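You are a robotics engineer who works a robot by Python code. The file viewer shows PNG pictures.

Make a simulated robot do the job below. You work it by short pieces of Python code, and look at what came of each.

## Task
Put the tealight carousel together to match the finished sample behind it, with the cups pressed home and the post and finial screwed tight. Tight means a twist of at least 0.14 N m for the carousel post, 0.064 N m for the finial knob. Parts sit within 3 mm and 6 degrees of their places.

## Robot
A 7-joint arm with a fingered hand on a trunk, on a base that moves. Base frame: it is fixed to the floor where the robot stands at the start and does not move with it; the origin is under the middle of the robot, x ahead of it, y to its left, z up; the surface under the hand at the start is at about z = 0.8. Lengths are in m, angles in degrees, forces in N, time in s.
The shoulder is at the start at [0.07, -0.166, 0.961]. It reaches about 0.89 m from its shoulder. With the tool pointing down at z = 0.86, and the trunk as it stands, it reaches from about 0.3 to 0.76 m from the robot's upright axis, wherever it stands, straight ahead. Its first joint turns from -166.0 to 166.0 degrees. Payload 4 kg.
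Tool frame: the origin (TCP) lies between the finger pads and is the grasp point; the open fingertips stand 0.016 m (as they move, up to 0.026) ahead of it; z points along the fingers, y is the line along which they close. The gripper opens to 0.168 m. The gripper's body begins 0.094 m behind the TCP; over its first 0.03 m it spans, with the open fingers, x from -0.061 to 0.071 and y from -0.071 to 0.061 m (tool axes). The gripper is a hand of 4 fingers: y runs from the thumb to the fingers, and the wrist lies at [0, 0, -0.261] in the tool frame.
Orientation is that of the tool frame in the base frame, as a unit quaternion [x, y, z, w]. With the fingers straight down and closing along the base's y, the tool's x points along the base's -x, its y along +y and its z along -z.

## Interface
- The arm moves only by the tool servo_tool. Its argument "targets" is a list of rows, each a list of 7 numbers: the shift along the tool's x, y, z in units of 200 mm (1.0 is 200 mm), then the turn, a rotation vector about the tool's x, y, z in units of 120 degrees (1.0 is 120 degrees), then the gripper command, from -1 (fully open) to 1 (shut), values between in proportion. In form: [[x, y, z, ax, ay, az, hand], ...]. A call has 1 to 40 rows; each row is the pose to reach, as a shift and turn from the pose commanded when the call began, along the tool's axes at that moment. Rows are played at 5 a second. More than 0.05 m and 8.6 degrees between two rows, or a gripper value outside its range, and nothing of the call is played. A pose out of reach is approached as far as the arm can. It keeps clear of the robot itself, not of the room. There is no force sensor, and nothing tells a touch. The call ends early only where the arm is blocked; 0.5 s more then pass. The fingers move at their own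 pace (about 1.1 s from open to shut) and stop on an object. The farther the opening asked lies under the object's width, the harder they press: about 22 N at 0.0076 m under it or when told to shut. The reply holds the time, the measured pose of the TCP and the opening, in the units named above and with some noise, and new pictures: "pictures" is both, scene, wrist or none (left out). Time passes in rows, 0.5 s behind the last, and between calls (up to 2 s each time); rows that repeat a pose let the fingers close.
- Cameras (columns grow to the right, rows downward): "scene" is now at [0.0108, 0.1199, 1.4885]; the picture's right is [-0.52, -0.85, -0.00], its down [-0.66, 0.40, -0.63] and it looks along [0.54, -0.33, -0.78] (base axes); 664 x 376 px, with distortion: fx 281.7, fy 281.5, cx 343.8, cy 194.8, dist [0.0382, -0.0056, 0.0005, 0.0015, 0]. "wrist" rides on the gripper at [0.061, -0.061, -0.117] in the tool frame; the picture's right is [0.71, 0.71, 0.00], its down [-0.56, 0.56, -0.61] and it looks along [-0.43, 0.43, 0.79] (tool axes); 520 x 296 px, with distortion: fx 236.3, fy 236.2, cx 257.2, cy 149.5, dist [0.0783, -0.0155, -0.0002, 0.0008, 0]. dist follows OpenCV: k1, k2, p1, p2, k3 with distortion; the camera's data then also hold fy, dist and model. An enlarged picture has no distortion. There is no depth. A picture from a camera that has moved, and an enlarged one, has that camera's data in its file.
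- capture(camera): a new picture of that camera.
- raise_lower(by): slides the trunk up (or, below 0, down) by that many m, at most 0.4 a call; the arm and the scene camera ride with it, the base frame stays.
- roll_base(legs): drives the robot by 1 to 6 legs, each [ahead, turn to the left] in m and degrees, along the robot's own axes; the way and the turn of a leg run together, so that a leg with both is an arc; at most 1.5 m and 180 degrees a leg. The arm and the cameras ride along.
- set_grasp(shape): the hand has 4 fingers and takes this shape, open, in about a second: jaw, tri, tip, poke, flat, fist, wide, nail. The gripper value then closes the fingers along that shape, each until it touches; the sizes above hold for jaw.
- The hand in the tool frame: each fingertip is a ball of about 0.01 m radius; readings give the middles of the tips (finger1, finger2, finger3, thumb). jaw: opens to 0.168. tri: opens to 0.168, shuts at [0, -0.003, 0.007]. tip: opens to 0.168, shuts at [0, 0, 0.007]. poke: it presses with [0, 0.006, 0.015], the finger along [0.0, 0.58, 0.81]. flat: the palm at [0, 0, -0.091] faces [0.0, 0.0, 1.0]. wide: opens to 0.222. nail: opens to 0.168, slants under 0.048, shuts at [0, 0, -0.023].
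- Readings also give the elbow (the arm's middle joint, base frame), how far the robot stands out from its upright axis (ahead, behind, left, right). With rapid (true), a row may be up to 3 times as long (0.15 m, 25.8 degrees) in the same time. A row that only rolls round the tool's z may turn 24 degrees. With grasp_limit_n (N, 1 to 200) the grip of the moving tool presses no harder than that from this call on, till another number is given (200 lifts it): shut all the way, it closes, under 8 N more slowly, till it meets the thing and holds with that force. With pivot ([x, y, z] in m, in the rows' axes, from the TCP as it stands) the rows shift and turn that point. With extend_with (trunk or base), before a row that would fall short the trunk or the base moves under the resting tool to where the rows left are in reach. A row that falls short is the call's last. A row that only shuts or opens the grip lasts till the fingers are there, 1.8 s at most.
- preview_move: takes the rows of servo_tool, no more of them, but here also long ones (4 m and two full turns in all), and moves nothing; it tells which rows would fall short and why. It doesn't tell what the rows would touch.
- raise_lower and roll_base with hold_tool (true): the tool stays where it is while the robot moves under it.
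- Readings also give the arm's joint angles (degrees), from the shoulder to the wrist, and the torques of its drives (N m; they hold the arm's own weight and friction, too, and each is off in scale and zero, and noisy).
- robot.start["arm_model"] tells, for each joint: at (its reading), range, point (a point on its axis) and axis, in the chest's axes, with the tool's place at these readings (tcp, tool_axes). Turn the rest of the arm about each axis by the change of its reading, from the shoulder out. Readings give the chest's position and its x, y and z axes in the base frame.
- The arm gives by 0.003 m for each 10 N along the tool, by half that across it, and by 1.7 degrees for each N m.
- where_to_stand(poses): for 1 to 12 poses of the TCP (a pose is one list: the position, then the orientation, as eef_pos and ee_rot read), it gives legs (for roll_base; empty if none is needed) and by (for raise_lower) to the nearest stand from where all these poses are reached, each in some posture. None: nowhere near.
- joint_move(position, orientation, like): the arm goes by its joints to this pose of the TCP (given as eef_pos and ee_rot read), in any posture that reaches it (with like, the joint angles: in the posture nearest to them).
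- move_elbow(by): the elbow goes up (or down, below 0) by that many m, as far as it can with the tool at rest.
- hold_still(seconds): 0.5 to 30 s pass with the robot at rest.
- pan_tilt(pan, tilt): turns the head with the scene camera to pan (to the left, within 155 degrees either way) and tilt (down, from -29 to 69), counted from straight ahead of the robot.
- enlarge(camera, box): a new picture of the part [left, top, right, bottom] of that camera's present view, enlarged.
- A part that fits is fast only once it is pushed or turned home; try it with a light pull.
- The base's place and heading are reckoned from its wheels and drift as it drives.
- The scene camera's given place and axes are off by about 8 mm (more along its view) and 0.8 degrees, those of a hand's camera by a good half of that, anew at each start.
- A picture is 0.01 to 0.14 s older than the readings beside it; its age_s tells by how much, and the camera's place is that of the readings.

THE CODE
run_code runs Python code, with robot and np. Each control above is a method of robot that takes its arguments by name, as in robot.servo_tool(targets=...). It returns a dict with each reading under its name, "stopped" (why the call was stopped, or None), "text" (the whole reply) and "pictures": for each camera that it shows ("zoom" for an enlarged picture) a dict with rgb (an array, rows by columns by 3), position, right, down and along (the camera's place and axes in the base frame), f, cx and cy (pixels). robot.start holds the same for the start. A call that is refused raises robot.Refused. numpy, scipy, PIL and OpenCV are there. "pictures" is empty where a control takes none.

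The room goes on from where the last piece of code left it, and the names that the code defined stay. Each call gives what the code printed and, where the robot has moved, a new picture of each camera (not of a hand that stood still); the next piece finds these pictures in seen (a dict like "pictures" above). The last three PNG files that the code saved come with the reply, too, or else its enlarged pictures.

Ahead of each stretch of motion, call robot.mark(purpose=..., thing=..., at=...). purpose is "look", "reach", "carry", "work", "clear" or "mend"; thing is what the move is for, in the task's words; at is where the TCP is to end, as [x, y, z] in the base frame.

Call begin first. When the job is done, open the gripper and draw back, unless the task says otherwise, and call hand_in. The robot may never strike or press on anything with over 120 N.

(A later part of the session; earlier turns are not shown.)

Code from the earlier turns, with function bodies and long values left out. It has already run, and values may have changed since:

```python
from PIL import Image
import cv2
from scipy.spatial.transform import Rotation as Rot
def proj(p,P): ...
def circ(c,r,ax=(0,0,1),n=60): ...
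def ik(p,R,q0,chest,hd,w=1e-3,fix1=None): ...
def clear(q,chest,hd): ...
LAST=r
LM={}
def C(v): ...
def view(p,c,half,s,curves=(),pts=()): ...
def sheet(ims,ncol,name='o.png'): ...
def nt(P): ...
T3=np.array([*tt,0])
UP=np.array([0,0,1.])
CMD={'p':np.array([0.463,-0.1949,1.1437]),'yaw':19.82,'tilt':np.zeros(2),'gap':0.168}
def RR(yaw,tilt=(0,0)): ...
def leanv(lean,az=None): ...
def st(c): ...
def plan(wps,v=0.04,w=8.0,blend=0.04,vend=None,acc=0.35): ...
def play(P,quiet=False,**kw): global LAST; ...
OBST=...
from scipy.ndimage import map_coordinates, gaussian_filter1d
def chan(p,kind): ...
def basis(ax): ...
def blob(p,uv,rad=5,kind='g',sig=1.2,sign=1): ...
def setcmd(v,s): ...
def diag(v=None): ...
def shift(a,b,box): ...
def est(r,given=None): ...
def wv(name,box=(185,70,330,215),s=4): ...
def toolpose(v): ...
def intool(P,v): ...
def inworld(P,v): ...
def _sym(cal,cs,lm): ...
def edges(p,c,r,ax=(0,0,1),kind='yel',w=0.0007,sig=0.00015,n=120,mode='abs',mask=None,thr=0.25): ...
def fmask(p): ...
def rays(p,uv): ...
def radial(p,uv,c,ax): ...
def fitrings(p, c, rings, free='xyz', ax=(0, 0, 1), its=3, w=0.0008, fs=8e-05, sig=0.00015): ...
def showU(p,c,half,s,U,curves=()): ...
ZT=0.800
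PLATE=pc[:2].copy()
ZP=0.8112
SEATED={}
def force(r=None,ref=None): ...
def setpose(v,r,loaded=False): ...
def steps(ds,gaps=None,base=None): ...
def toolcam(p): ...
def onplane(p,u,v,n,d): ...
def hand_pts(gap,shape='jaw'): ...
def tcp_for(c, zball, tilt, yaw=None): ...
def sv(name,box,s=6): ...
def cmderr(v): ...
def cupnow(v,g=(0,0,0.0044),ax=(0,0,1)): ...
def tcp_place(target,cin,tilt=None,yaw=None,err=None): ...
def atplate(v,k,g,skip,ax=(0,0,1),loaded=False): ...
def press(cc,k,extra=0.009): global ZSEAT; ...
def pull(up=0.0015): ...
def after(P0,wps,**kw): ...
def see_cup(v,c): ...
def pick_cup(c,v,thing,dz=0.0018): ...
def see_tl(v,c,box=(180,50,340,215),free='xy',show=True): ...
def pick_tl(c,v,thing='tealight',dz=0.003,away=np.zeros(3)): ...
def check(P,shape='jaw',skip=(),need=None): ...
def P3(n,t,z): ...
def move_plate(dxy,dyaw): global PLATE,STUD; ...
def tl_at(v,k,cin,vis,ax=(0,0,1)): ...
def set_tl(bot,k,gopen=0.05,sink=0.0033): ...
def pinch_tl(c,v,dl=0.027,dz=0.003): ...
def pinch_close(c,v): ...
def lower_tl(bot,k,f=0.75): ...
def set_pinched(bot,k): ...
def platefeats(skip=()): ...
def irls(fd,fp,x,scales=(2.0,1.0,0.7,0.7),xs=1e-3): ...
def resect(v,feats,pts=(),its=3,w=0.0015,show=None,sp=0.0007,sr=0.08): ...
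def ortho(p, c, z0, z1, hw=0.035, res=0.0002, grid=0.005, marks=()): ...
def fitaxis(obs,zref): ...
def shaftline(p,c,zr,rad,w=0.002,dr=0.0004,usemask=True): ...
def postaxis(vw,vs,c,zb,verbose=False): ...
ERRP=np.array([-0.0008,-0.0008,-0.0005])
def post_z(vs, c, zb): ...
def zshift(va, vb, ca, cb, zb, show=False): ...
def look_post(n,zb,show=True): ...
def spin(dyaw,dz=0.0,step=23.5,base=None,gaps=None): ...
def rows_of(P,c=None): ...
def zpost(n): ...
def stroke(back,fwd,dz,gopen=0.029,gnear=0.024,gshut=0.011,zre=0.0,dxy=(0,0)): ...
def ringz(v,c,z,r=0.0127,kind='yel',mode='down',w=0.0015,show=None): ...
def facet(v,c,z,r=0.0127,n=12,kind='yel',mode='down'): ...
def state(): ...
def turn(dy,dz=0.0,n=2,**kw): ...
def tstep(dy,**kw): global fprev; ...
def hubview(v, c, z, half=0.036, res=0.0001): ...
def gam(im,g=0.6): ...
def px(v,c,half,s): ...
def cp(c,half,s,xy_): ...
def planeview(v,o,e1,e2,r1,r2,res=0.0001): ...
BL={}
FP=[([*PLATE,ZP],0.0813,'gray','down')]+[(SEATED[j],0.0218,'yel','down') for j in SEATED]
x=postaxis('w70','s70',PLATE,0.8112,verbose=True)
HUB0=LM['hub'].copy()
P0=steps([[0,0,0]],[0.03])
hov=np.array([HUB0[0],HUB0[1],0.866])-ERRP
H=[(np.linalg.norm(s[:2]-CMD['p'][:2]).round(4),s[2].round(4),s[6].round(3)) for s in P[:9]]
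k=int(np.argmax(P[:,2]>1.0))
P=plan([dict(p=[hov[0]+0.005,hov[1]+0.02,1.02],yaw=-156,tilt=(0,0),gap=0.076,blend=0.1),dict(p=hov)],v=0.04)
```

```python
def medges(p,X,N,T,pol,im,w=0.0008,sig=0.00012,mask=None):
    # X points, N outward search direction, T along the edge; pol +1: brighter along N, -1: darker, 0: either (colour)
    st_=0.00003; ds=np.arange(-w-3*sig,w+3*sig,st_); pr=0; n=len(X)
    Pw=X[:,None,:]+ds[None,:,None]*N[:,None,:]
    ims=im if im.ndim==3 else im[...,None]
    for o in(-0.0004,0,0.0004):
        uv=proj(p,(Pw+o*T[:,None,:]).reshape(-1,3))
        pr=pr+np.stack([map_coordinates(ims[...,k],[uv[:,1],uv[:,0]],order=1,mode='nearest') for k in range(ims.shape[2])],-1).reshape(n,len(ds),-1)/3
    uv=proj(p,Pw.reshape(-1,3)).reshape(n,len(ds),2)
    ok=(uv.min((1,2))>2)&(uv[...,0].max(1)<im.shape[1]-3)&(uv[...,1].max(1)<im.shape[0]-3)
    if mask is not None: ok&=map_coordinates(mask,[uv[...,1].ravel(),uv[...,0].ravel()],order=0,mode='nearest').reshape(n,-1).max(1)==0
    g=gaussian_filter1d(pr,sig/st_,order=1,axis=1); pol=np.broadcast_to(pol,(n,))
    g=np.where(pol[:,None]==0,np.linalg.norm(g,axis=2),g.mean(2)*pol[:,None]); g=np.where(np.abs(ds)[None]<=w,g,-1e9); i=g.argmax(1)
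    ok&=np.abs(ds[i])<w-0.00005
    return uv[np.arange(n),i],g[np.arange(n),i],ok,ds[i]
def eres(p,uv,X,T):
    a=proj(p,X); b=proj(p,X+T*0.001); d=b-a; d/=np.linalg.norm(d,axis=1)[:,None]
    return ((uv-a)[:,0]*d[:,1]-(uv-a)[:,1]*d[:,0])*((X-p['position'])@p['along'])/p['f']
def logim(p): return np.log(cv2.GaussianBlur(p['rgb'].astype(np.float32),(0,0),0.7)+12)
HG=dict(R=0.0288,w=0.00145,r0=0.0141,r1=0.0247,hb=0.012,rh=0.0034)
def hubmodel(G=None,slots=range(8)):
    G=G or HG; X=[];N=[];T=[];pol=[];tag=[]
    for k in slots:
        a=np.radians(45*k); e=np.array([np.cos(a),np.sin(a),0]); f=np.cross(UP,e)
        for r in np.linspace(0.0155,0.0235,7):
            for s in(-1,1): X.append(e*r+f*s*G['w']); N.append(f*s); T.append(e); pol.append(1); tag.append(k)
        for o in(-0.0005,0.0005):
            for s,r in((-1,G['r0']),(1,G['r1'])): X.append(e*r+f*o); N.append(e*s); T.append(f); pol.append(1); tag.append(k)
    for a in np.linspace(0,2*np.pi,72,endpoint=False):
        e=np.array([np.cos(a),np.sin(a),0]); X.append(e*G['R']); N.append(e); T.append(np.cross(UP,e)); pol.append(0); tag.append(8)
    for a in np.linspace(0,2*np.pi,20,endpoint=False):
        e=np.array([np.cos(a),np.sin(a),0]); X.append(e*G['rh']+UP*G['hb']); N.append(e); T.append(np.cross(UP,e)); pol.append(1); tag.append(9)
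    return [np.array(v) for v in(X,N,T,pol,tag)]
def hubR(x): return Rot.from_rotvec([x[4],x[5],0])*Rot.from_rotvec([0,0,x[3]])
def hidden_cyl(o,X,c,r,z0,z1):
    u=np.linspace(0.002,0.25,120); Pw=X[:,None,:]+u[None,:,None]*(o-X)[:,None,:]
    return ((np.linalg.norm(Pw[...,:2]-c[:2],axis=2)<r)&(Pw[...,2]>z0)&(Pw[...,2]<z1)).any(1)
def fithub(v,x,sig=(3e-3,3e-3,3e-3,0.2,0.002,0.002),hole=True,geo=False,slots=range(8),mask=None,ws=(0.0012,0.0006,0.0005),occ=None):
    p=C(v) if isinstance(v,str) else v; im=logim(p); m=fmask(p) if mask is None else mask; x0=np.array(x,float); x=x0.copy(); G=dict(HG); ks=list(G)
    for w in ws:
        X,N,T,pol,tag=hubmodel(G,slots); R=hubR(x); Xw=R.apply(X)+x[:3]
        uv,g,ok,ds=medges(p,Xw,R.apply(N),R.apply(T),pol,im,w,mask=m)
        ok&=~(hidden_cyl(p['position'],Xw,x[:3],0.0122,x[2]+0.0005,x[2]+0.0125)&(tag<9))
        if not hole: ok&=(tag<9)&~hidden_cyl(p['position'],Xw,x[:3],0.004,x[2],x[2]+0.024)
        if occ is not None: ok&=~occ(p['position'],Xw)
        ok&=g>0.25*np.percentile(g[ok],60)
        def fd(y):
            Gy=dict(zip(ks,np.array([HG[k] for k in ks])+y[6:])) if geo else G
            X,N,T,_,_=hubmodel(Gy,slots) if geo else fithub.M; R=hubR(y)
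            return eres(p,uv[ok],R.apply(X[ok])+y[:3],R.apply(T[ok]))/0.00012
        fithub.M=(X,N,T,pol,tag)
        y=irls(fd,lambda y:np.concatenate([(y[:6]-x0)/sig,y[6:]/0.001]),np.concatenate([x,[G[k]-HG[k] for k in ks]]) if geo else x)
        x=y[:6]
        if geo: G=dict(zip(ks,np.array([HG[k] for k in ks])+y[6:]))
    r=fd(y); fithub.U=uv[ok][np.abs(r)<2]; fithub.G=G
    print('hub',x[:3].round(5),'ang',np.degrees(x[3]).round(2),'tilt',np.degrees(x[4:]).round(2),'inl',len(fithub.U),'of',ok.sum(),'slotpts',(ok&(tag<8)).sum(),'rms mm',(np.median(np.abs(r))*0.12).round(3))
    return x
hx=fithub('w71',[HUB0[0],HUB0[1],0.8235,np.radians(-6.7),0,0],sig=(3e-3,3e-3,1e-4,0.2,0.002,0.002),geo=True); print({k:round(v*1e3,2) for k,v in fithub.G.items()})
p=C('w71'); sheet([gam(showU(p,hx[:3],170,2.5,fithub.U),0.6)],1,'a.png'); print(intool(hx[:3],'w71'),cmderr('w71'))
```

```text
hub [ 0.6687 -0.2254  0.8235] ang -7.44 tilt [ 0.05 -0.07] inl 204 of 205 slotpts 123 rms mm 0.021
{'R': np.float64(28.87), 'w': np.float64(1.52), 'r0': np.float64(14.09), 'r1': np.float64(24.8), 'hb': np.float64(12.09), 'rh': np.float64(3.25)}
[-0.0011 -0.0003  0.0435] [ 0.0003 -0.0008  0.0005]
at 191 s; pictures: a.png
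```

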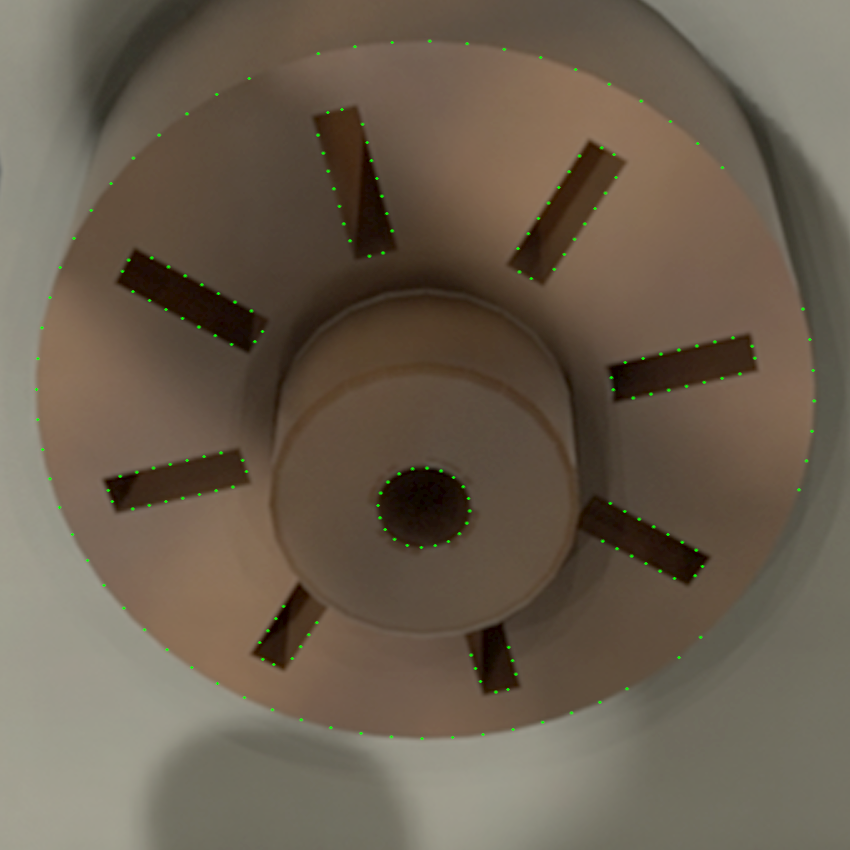

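```python
HG.update({k:float(v) for k,v in fithub.G.items()})
g=np.array([hx[0],hx[1],0.8215])-cmderr('w71')
P=plan([dict(p=g+[0,0,0.015],blend=0.008),dict(p=g,gap=0.068)],v=0.016)
P=np.vstack([P,steps([0,0,0,0,0.004,0.014,0.028],[0.062,0.056,0.05,0.05,0.05,0.05,0.05],P[-1])]); check(P,skip=('hub',))
robot.mark(purpose='reach',thing='hub',at=[float(x) for x in g])
play(P,grasp_limit_n=10)
wv('w72',(170,70,345,240),4); diag('w72')
t,R=toolpose('w72'); c=t+R.apply([0,0,-0.002])
h2=fithub('w72',[*c,hx[3],0,0],sig=(3e-3,3e-3,3e-3,0.1,0.03,0.03),ws=(0.002,0.001,0.0006,0.0005)); print(intool(h2[:3],'w72'))
sheet([gam(showU(C('w72'),h2[:3],230,1.8,fithub.U),0.6)],1,'a.png')
```

```text
rows 12 {'table': (0.0042, 8), 'stand': (0.0044, 4)}
t 194.3 rows 12 cmd [ 0.6684 -0.2246  0.849 ] -156.0 err mm [-1.  -1.4  0.9] deg [0.22 0.05 0.01] gap 0.0568 stopped None
  q [78.4, -43.3, 44.5, 83.4, -0.1, 52.1, 50.9] tau [-0.26, 0.38, -13.47, -8.88, -0.09, 0.13, 0.0] chest z 1.0959
  tips [[0.0364, 0.0002, 0.0053], [-0.0002, 0.0367, 0.0057], [-0.0342, -0.0001, 0.0062], [0.0003, -0.0359, 0.0068]]
fk-cmd [ 0.2 -1.1  0.4] read-cmd [-1.  -1.4  0.9] cam-cmd [-0.1  0.6 -0.4] [-0.01 -0.02 -0.01]
hub [ 0.6683 -0.2255  0.8514] ang -7.56 tilt [0.37 0.18] inl 170 of 170 slotpts 109 rms mm 0.017
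[ 0.0004  0.0001 -0.0019]
at 194 s; pictures: scene, wrist, a.png
```

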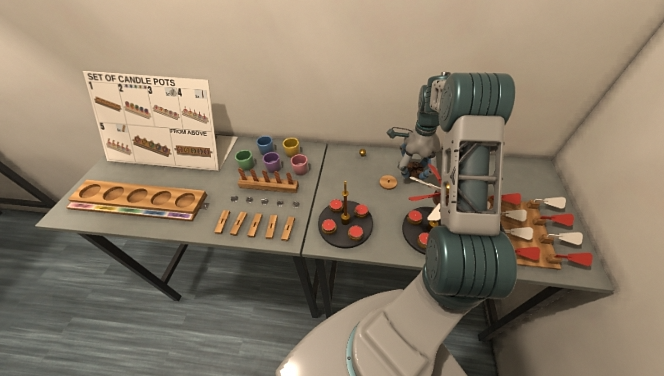

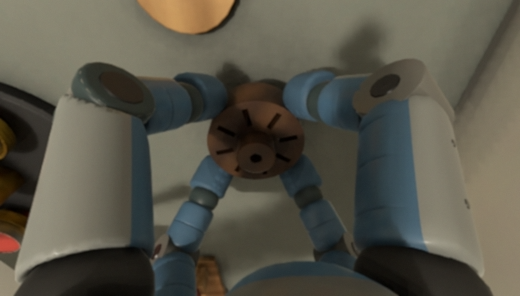

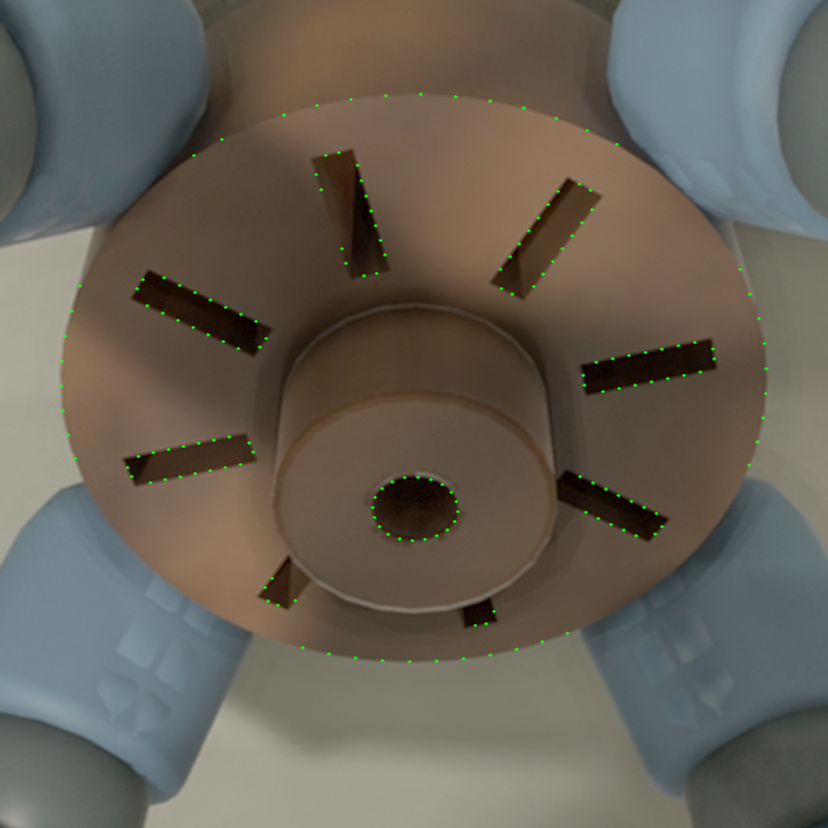

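```python
OBST.pop('hub',None)
HIN=intool(h2[:3],'w72'); print(HIN)
hov=tcp_place([*PLATE,0.997+0.024+0.004],HIN,tilt=(-0.2,-0.1),yaw=-145,err=np.array([-0.0006,-0.0009,-0.0003]))
P=plan([dict(p=[0.668,-0.20,1.045],blend=0.12),dict(p=hov+[0,0,0.022],yaw=-145,tilt=(-0.2,-0.1),blend=0.018),dict(p=hov,v=0.02)],v=0.04); check(P,need=0.008)
print([(np.linalg.norm(s[:2]-PLATE).round(3),(s[2]-0.022).round(3)) for s in P])
robot.mark(purpose='carry',thing='hub',at=[float(x) for x in hov])
play(P)
def see_hub_held(n):
    vw,vs='w%d'%n,'s%d'%n
    wv(vw,(150,0,370,240),4); diag(vw); sv(vs,(300,130,385,255))
    resect(vw,FP,w=0.002,its=3,sp=0.0015); resect(vs,FP,w=0.001,its=2,sp=0.001,sr=0.03)
    t,R=toolpose(vw); h=fithub(vw,[*inworld(HIN,vw),h2[3]+np.radians(CMD['yaw']+156),0,0],sig=(3e-3,3e-3,3e-3,0.1,0.03,0.03),ws=(0.0015,0.0008,0.0005))
    b=h[:3]+hubR(h).apply([0,0,-0.024]); print('bottom off mm',((b[:2]-PLATE)*1e3).round(2),'z',b[2].round(4),'cmderr',(cmderr(vw)*1e3).round(1),'in tool',(intool(h[:3],vw)*1e3).round(1))
    return h,b
h3,b3=see_hub_held(73)
sheet([gam(showU(C('w73'),[*PLATE,0.97],(330,420),1,np.vstack([fithub.U]),[circ([*PLATE,0.9512],0.009),circ([*PLATE,0.8415],0.0126)]),0.6),gam(view('s73',[*PLATE,0.97],(170,210),2,[circ(b3,0.0288),circ([*PLATE,0.9512],0.009)]),0.7)],2,'a.png')
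```

```text
[ 0.0004  0.0001 -0.0019]
rows 14 {'stand': (0.0265, 0), 'post': (0.0213, 13)}
[(np.float64(0.299), np.float64(0.844)), (np.float64(0.296), np.float64(0.874)), (np.float64(0.291), np.float64(0.912)), (np.float64(0.282), np.float64(0.949)), (np.float64(0.263), np.float64(0.982)), (np.float64(0.234), np.float64(1.006)), (np.float64(0.199), np.float64(1.019)), (np.float64(0.161), np.float64(1.023)), (np.float64(0.123), np.float64(1.023)), (np.float64(0.085), np.float64(1.023)), (np.float64(0.046), np.float64(1.023)), (np.float64(0.009), np.float64(1.022)), (np.float64(0.001), np.float64(1.008)), (np.float64(0.001), np.float64(1.001))]
t 197.6 rows 14 cmd [0.526  0.0412 1.0234] -145.0 err mm [ 0.4 -3.  -1.4] deg [-0.09 -0.11 -0.09] gap 0.0567 stopped None
  q [70.6, -76.4, -0.8, 113.5, 1.0, 67.1, 79.8] tau [0.25, 0.78, -6.63, -9.97, -0.13, 0.02, 0.04] chest z 1.0979
  tips [[0.0364, 0.0002, 0.0053], [-0.0002, 0.0367, 0.0057], [-0.0342, -0.0001, 0.0062], [0.0003, -0.0359, 0.0068]]
fk-cmd [ 0.2 -2.6 -0.9] read-cmd [ 0.4 -3.  -1.4] cam-cmd [-0.8  0.6  0.1] [-0.01  0.02  0.01]
resect w73 [ 0.12  0.29 -1.09] [-0.03 -0.01  0.02] inl 172 of 175 [36, 53, 23, 43, 20]
resect s73 [ 0.38 -0.25 -0.8 ] [-0.01  0.    0.01] inl 258 of 288 [91, 48, 51, 51, 47]
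hub [0.5264 0.0393 1.0232] ang 3.46 tilt [-0.21 -0.06] inl 177 of 178 slotpts 114 rms mm 0.021
bottom off mm [ 0.76 -1.26] z 0.9992 cmderr [ 0.  -2.2 -2.2] in tool [ 0.5  0.1 -2. ]
at 198 s; pictures: scene, wrist, a.png
```

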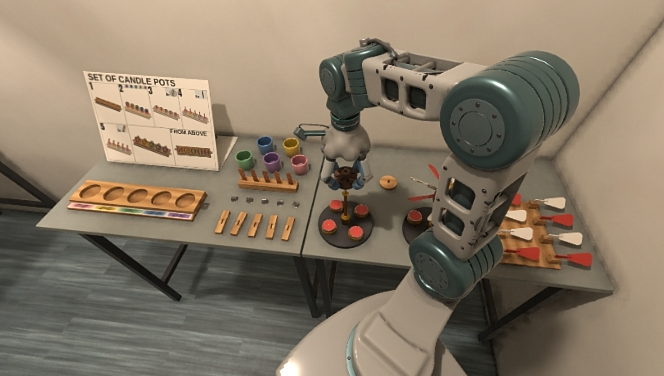

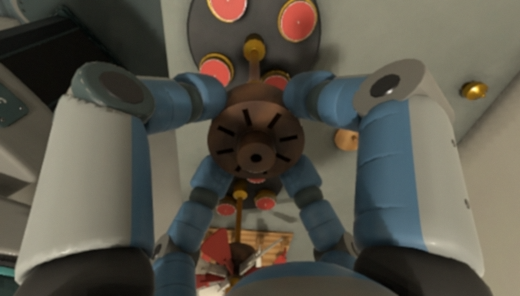

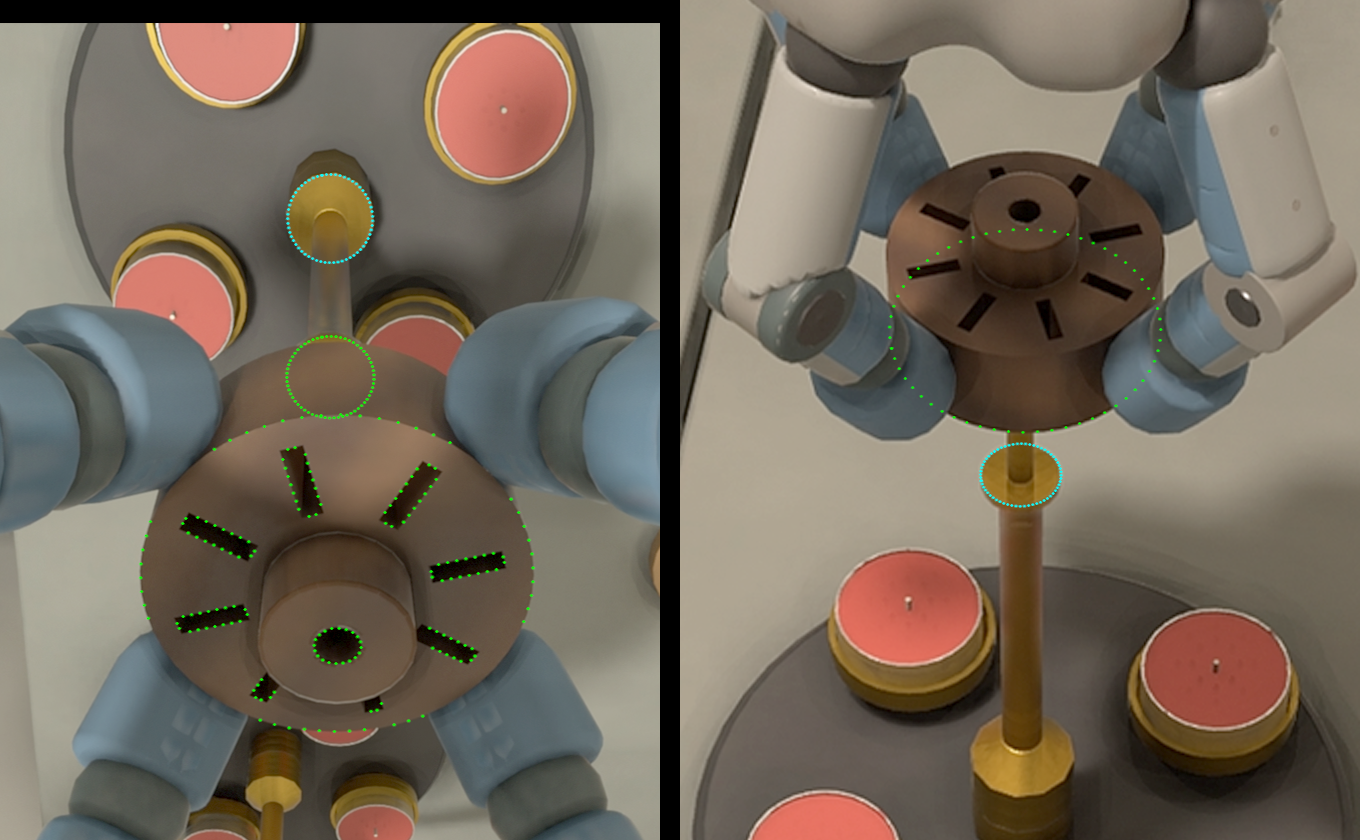

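```python
hs=fithub('s73',h3,sig=(3e-3,3e-3,1e-4,0.1,0.001,0.001),ws=(0.001,0.0008)); print('scene off',((hs[:2]-PLATE)*1e3).round(2))
REF=LAST
d=np.array([*(PLATE-b3[:2]),0])*0.8
P=steps([d*0.8-UP*0.0005,d-UP*0.002,d-UP*0.0045,d-UP*0.008])
robot.mark(purpose='carry',thing='hub',at=[float(x) for x in P[-1][:3]])
play(P); print('force',force(ref=REF))
h4,b4=see_hub_held(74)
```

```text
hub [0.5263 0.0391 1.0232] ang 3.43 tilt [-0.21 -0.05] inl 171 of 176 slotpts 118 rms mm 0.069
scene off [ 0.63 -1.32]
t 198.7 rows 4 cmd [0.5254 0.0422 1.0154] -145.0 err mm [-1.1 -2.4 -0.6] deg [-0.09 -0.11  0.02] gap 0.0567 stopped None
  q [70.5, -76.7, -0.5, 114.6, 0.9, 65.8, 80.3] tau [0.32, -0.28, -7.08, -9.23, -0.1, 0.01, 0.03] chest z 1.0979
  tips [[0.0364, 0.0002, 0.0053], [-0.0002, 0.0367, 0.0057], [-0.0342, -0.0001, 0.0062], [0.0003, -0.0359, 0.0068]]
force [ 2.5 -0.6 -1. ]
fk-cmd [-1.1 -1.5  0.2] read-cmd [-1.1 -2.4 -0.6] cam-cmd [ 0.4  0.7 -0.8] [ 0.08  0.02 -0.02]
resect w74 [ 0.24  0.15 -0.02] [-0.03 -0.02  0.01] inl 173 of 176 [38, 56, 20, 40, 22]
resect s74 [ 0.48 -0.33 -0.8 ] [-0.01  0.    0.01] inl 263 of 289 [89, 49, 49, 53, 49]
hub [0.5252 0.0411 1.0168] ang 3.49 tilt [-0.19 -0.05] inl 180 of 180 slotpts 114 rms mm 0.023
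bottom off mm [-0.52  0.55] z 0.9928 cmderr [-0.7 -1.4 -0.6] in tool [ 0.5  0.1 -2. ]
at 199 s; pictures: scene, wrist, 901_zoom.png, 902_zoom.png, 903_zoom.png
```

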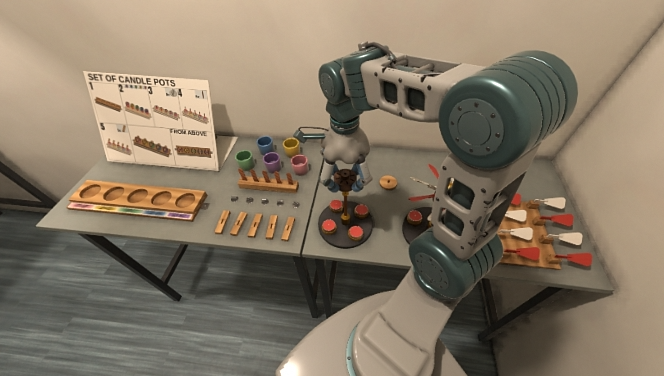

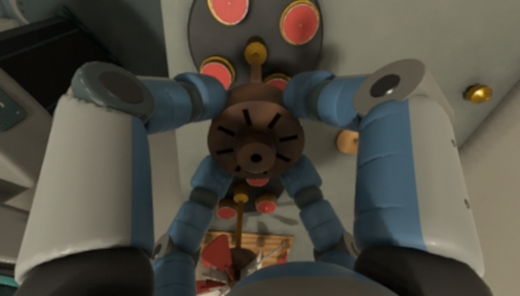

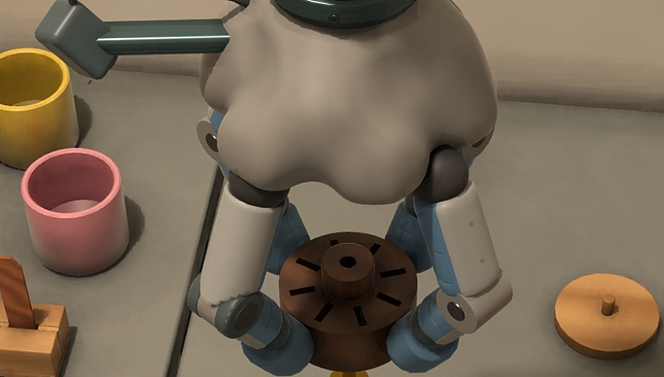

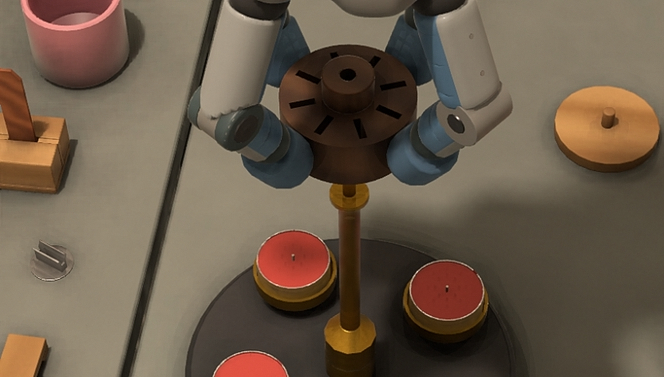

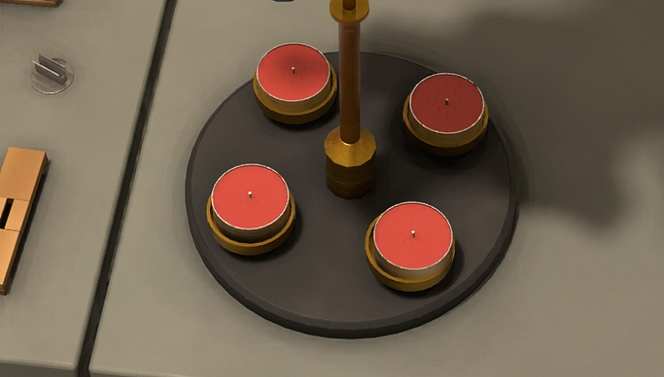

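```python
d=np.array([0.0003,-0.0004,0]); drop=b4[2]-0.9512
P=steps([d-UP*z for z in(0.003,0.009,0.017,0.025,0.032,0.037,drop-0.0015,drop+0.0003)])
robot.mark(purpose='carry',thing='hub',at=[float(x) for x in P[-1][:3]])
play(P); print('force',force(ref=REF))
def see_hub_held(n,hole=False):
    vw,vs='w%d'%n,'s%d'%n
    wv(vw,(150,0,370,240),4); diag(vw); sv(vs,(300,130,385,255))
    resect(vw,FP,w=0.002,its=3,sp=0.0015); resect(vs,FP,w=0.001,its=2,sp=0.001,sr=0.03)
    t,R=toolpose(vw); h=fithub(vw,[*inworld(HIN,vw),h2[3]+np.radians(CMD['yaw']+156),0,0],sig=(3e-3,3e-3,3e-3,0.1,0.03,0.03),ws=(0.0015,0.0008,0.0005),hole=hole)
    b=h[:3]+hubR(h).apply([0,0,-0.024]); print('bottom off mm',((b[:2]-PLATE)*1e3).round(2),'z',b[2].round(4),'cmderr',(cmderr(vw)*1e3).round(1),'in tool',(intool(h[:3],vw)*1e3).round(1))
    return h,b
h5,b5=see_hub_held(75)
sheet([gam(showU(C('w75'),[*PLATE,0.96],(330,380),1,fithub.U),0.6),gam(ortho('s75',PLATE,0.91,1.01,hw=0.035,res=0.00013),0.7),gam(ortho('s1',[0.4513,-0.2064],0.91,1.01,hw=0.035,res=0.00013),0.7)],3,'a.png')
```

```text
t 200.7 rows 8 cmd [0.5257 0.0418 0.9735] -145.0 err mm [ 0.2 -0.1 -0.4] deg [ 0.05 -0.19 -0.09] gap 0.0568 stopped None
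  q [70.7, -76.7, 3.1, 119.4, 0.6, 57.4, 80.5] tau [-0.7, -0.43, -6.56, -9.02, -0.45, -0.2, 0.06] chest z 1.0979
  tips [[0.0364, 0.0002, 0.0053], [-0.0001, 0.0348, 0.0066], [-0.0342, -0.0001, 0.0062], [0.0003, -0.0359, 0.0068]]
force [ 2.  -2.4  1. ]
fk-cmd [-0.7 -1.6  0.1] read-cmd [ 0.2 -0.1 -0.4] cam-cmd [-0.4  0.1  0.5] [ 0.06  0.02 -0.02]
resect w75 [ 0.11 -0.21 -0.89] [-0.03 -0.01  0.09] inl 147 of 160 [34, 56, 19, 23, 28]
resect s75 [ 0.45 -0.2  -0.78] [-0.01  0.01  0.02] inl 261 of 292 [91, 49, 50, 54, 48]
hub [0.5257 0.0411 0.9755] ang 3.39 tilt [-1.16  0.04] inl 156 of 157 slotpts 114 rms mm 0.02
bottom off mm [-0.03  0.19] z 0.9515 cmderr [-0.3 -1.  -0.8] in tool [ 0.5  0.  -2.8]
at 201 s; pictures: scene, wrist, a.png
```

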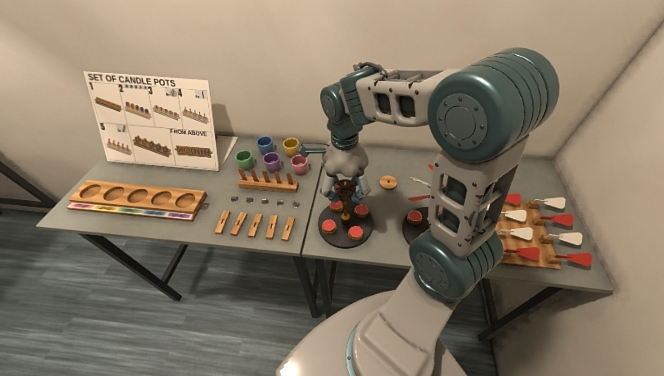

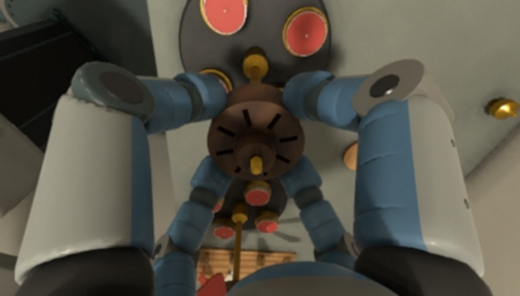

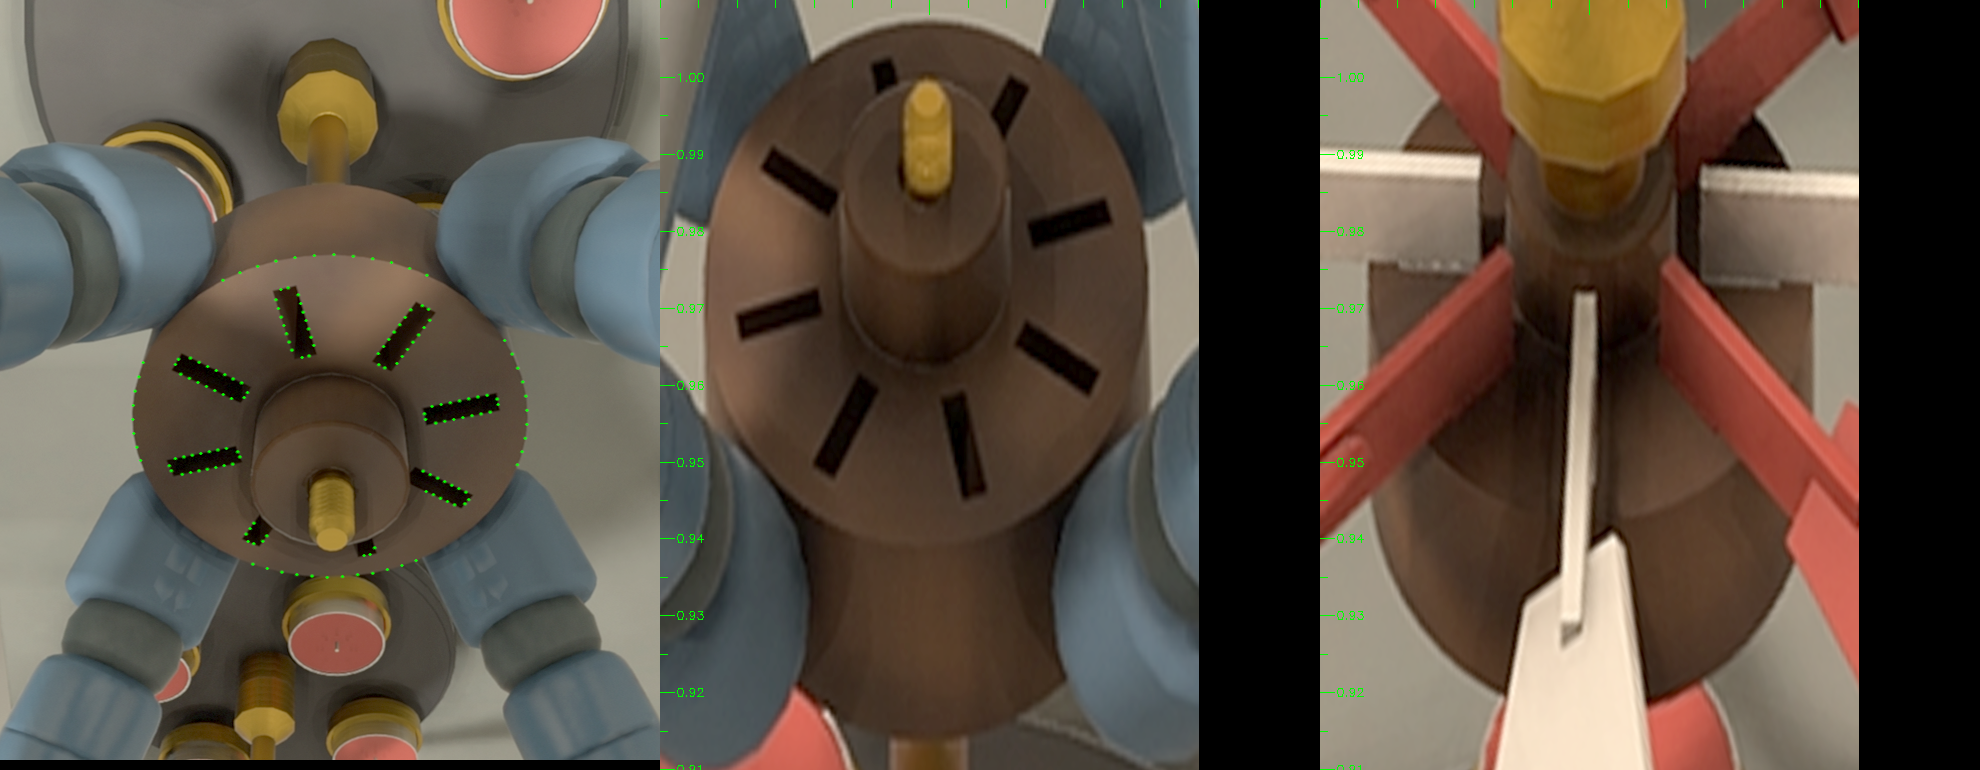

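```python
P=after(steps([[0,0,0]],[0.068]),[dict(d=[0,0,0.062],gap=0.09)],v=0.03)
robot.mark(purpose='clear',thing='hub',at=[float(x) for x in P[-1][:3]])
play(P)
OBST['myhub']=(np.array(PLATE),0.029,0.951,0.9755)
wv('w76',(150,0,370,200),4); resect('w76',FP,w=0.002,its=3,sp=0.0015)
h6=fithub('w76',h5,sig=(3e-3,3e-3,3e-3,0.1,0.03,0.03),ws=(0.0015,0.0008,0.0005),hole=False)
sv('s76',(430,120,664,376),4)
p=C('s76'); im=gam(p['rgb'],0.7).copy()
def line(im,p,A,B,col=(0,255,0),n=40):
    for a in proj(p,np.linspace(A,B,n)):
        if abs(a).max()<1e4: cv2.circle(im,tuple(np.round(a*16).astype(int)),14,col,-1,cv2.LINE_AA,4)
line(im,p,P3(0.35,-0.512,ZT),P3(0.861,-0.512,ZT)); line(im,p,P3(0.861,-0.512,ZT),P3(0.861,-0.512,1.3)); line(im,p,P3(0.0,-0.512,0),P3(0.861,-0.512,0),(0,255,255))
Image.fromarray(cv2.resize(im,None,fx=1.3,fy=1.3,interpolation=cv2.INTER_CUBIC)).save('a.png')
```

```text
t 202.8 rows 5 cmd [0.5257 0.0418 1.0355] -145.0 err mm [-1.8 -1.6  0.5] deg [-0.06 -0.22 -0.09] gap 0.0894 stopped None
  q [68.8, -74.8, -2.9, 113.1, 1.0, 69.5, 80.0] tau [0.2, 0.55, -6.25, -9.76, 0.02, -0.06, -0.02] chest z 1.0979
  tips [[0.0549, 0.0007, 0.0054], [0.0003, 0.0541, 0.0071], [-0.0545, 0.0003, 0.0067], [-0.0005, -0.0543, 0.0067]]
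resect w76 [-0.32  0.31 -1.12] [-0.04  0.01  0.04] inl 157 of 176 [45, 52, 28, 31, 20]
hub [0.5256 0.0413 0.9754] ang 3.49 tilt [-0.07 -0.07] inl 190 of 191 slotpts 126 rms mm 0.039
at 203 s; pictures: scene, wrist, a.png
```

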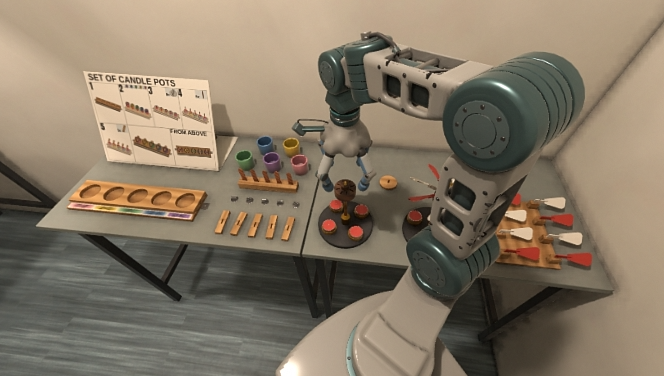

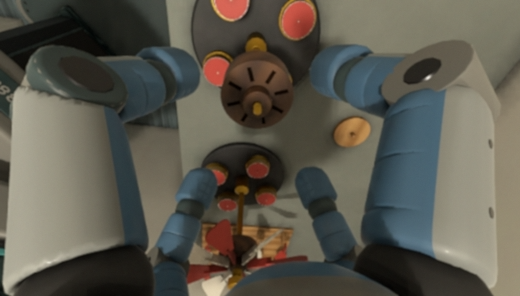

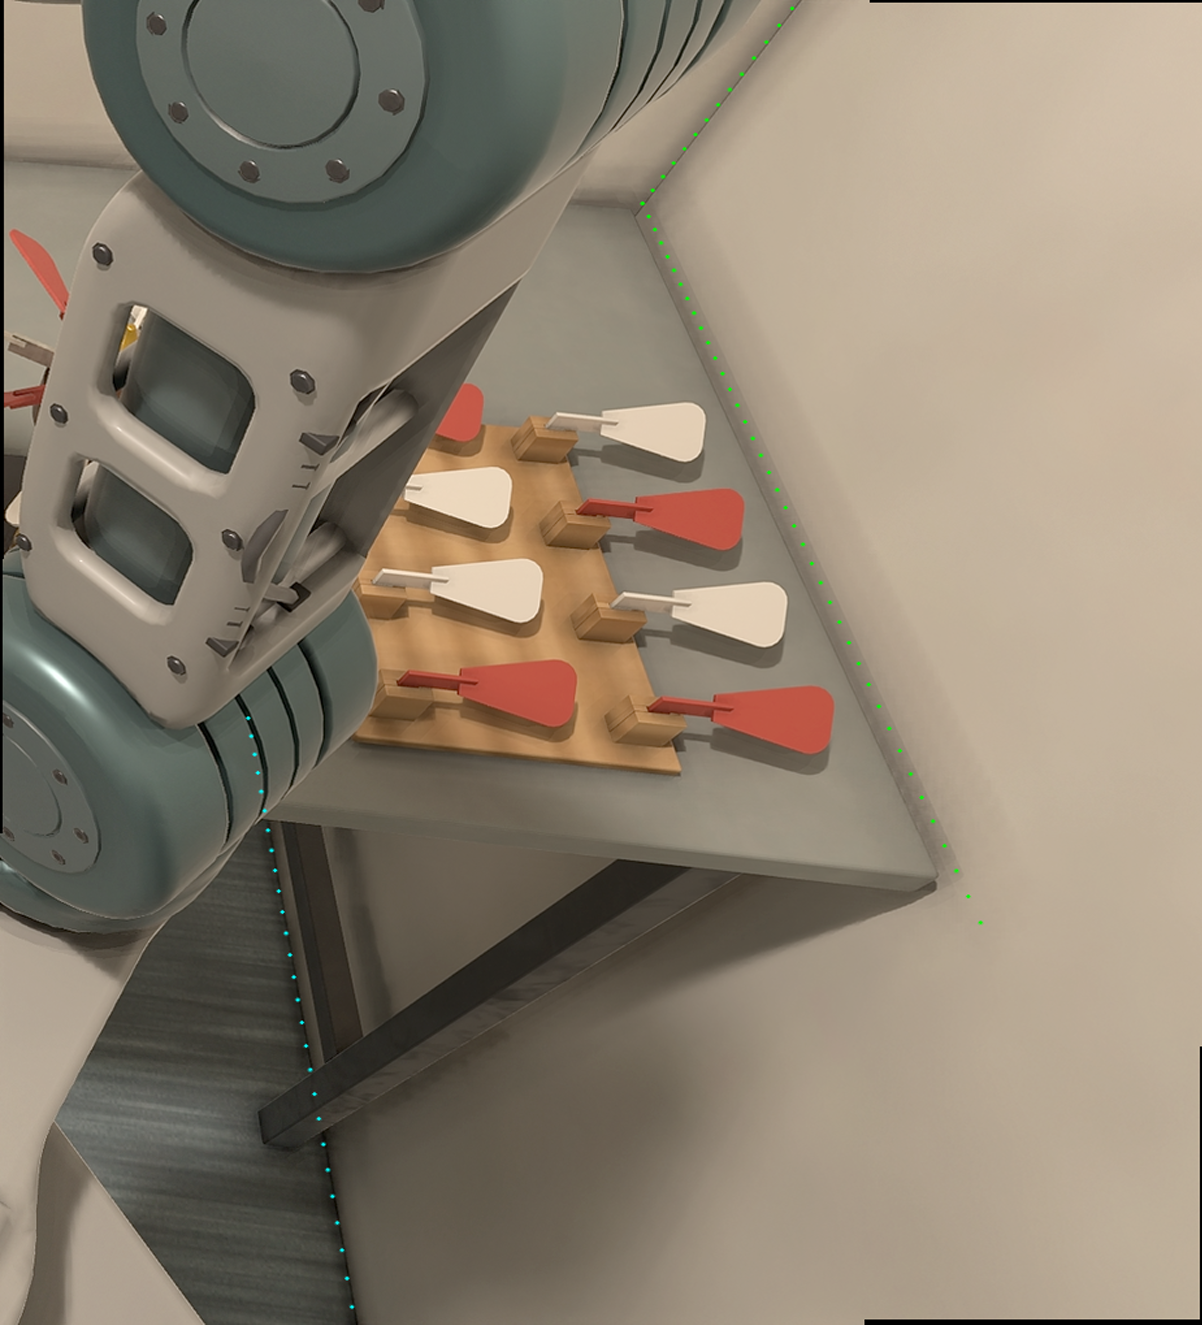

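```python
robot.mark(purpose='reach',thing='blade',at=[float(x) for x in BL['b1']+[0,0,0.03]])
r=robot.set_grasp(shape='tip'); LAST=r; print(r['text'])
CMD['gap']=0.168
sv('s77',(250,90,430,260),4); Image.fromarray(gam(C('s77')['rgb'],0.7)).save('a.png')
```

```text
time: 203.7
eef_pos: [0.524, 0.0401, 1.0357]
ee_rot: [0.954, 0.3, 0.001, 0.003]
finger_gap: 0.1678
shape: tip
fingertips: [[0.1175, -0.0006, -0.0073], [-0.0004, 0.0919, 0.0075], [-0.1198, 0.0004, -0.0091], [-0.0002, -0.0927, 0.007]]
joint angles: [68.8, -74.8, -2.8, 113.1, 1.0, 69.5, 79.9]
joint torques: [-0.15, 0.07, -6.25, -9.65, -0.04, 0.02, 0.04]
elbow: [0.2715, -0.0802, 1.3622]
trunk travel left (down, up): [-0.582, 0.008]
robot x, y, heading: [0.0815, 0.0135, 19.8]
stands out: [0.553, 0.263, 0.267, 0.267]
chest position: [0.0825, 0.0148, 1.0979]
chest axes: [[0.9405, 0.3397, 0.0], [-0.3397, 0.9405, 0.0], [0.0, 0.0, 1.0]]
head pan, tilt: [-31.3, 50.8]
at 204 s; pictures: scene, wrist, a.png
```

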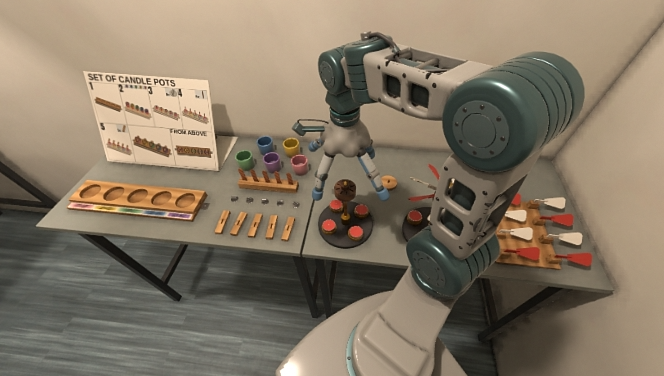

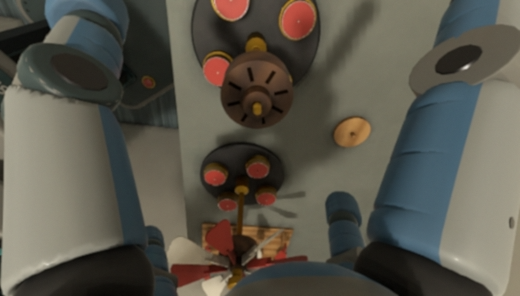

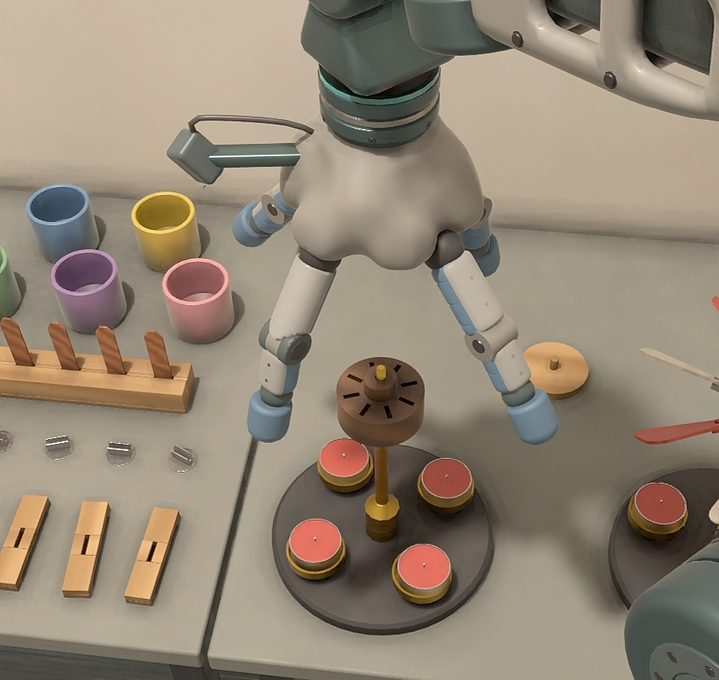

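```python
T_=[]
for i in range(6):
    r=robot.capture(camera='wrist'); T_.append(r.get('fingertips'))
print(r['text']); print(np.mean(T_,0) if T_[0] is not None else None)
def prev(rows):
    r=robot.preview_move(targets=rows); print(r['text'][:900]); return r
q=np.array(LAST['joint angles']); ch=np.array(LAST['chest position'])
for ph in 3.5+45*np.arange(-5,3):
    pt=np.array([*PLATE,0.99])+0.032*np.array([np.cos(np.radians(ph)),np.sin(np.radians(ph)),0])
    q0=q.copy(); q0[6]=np.clip(80-(ph+145),-165,165)
    qs,e=ik(pt,RR(ph),q0,ch,19.85); print(ph,qs.round(0),round(e,2))
for k in BL:
    q0=q.copy(); q0[6]=0
    qs,e=ik(BL[k]-T3*0.015,RR(-108.07),q0,ch,19.85); print(k,qs.round(0),round(e,2),clear(qs,ch,19.85))
```

```text
taken
None
-221.5 [ 68. -79.  -2. 121.  -0.  60. 162.] 0.0
-176.5 [ 71. -79.  -4. 124.  -0.  60. 114.] 0.0
-131.5 [ 73. -77.  -3. 122.  -0.  60.  65.] 0.0
-86.5 [ 73. -73.   1. 118.  -0.  61.  17.] 0.0
-41.5 [ 71. -71.   5. 114.  -0.  61. -28.] 0.0
3.5 [ 68. -71.   6. 112.  -0.  62. -70.] 0.0
48.5 [  66.  -73.    5.  113.   -0.   62. -112.] 0.0
93.5 [  66.  -77.    2.  117.   -0.   61. -153.] 0.0
a1 [118. -49.  24. 122.   0.  34. -31.] 0.0 {'sample': 0.093, 'post': 0.355, 'mine': 0.255}
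a2 [112. -46.  30. 111.   0.  39. -28.] 0.0 {'sample': 0.087, 'post': 0.324, 'mine': 0.239}
a3 [105. -41.  37.  99.   0.  44. -26.] 0.0 {'sample': 0.094, 'post': 0.3, 'mine': 0.221}
a4 [ 98. -36.  45.  84.   0.  51. -24.] 0.0 {'sample': 0.11, 'post': 0.284, 'mine': 0.202}
b1 [120. -37.  37.  99.   0.  44. -45.] 0.0 {'sample': 0.172, 'post': 0.454, 'mine': 0.261}
b2 [113. -34.  43.  88.   0.  49. -42.] 0.0 {'sample': 0.152, 'post': 0.424, 'mine': 0.243}
b3 [106. -29.  50.  74.   0.  55. -39.] 0.0 {'sample': 0.131, 'post': 0.395, 'mine': 0.223}
b4 [ 96. -21.  60.  56.   0.  64. -38.] 0.01 {'sample': 0.104, 'post': 0.354, 'mine': 0.197}
at 204 s; pictures: none, as the robot has not moved
```

```python
IDLE=[[0.04,0.04,-0.1],[0.082,0.082,-0.056],[0.123,0.123,-0.009]]
YB=-108.07
print({k:nt(v).round(4) for k,v in BL.items()})
b=BL['b1']; hov=P3(nt(b)[0],nt(b)[1]-0.003,0.874)
P=plan([dict(p=[0.50,-0.04,1.07],gap=0.12,blend=0.05),dict(p=P3(0.445,-0.27,1.07),yaw=YB,tilt=(0,0),gap=0.04,blend=0.1),dict(p=hov+[0,0,0.06],gap=0.024,blend=0.05),dict(p=hov,v=0.03)],v=0.045)
check(P,shape='tip',need=0.006)
robot.mark(purpose='reach',thing='red blade',at=[float(x) for x in hov])
play(P)
wv('w78',(130,20,400,230),4); diag('w78')
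Image.fromarray(cv2.resize(gam(C('w78')['rgb'],0.7),None,fx=1.5,fy=1.5,interpolation=cv2.INTER_CUBIC)).save('a.png')
```

```text
{'a1': array([ 0.4311, -0.2401]), 'a2': array([ 0.4941, -0.2415]), 'a3': array([ 0.5561, -0.2415]), 'a4': array([ 0.6182, -0.2403]), 'b1': array([ 0.4324, -0.3654]), 'b2': array([ 0.4942, -0.3658]), 'b3': array([ 0.5565, -0.3659]), 'b4': array([ 0.6186, -0.3661])}
rows 18 {'rwall': (0.0103, 16), 'sample': (0.0303, 12), 'sample2': (0.0329, 6)}
t 207.9 rows 18 cmd [ 0.2968 -0.4843  0.874 ] -108.1 err mm [-1.9 -1.2  0.9] deg [-0.23  0.12 -0.07] gap 0.0271 stopped None
  q [125.1, -44.3, 33.0, 98.7, 0.3, 48.2, -43.0] tau [-0.52, -0.35, -11.84, -7.83, 0.05, -0.03, 0.09] chest z 1.098
  tips [[0.121, -0.0001, -0.0095], [0.0007, 0.0169, 0.0043], [-0.1217, -0.0001, -0.0094], [-0.0007, -0.0178, 0.0044]]
fk-cmd [-3.  -0.8 -0. ] read-cmd [-1.9 -1.2  0.9] cam-cmd [ 0.2 -0.5  0.5] [ 0.05 -0.04 -0.01]
at 208 s; pictures: scene, wrist, a.png
```

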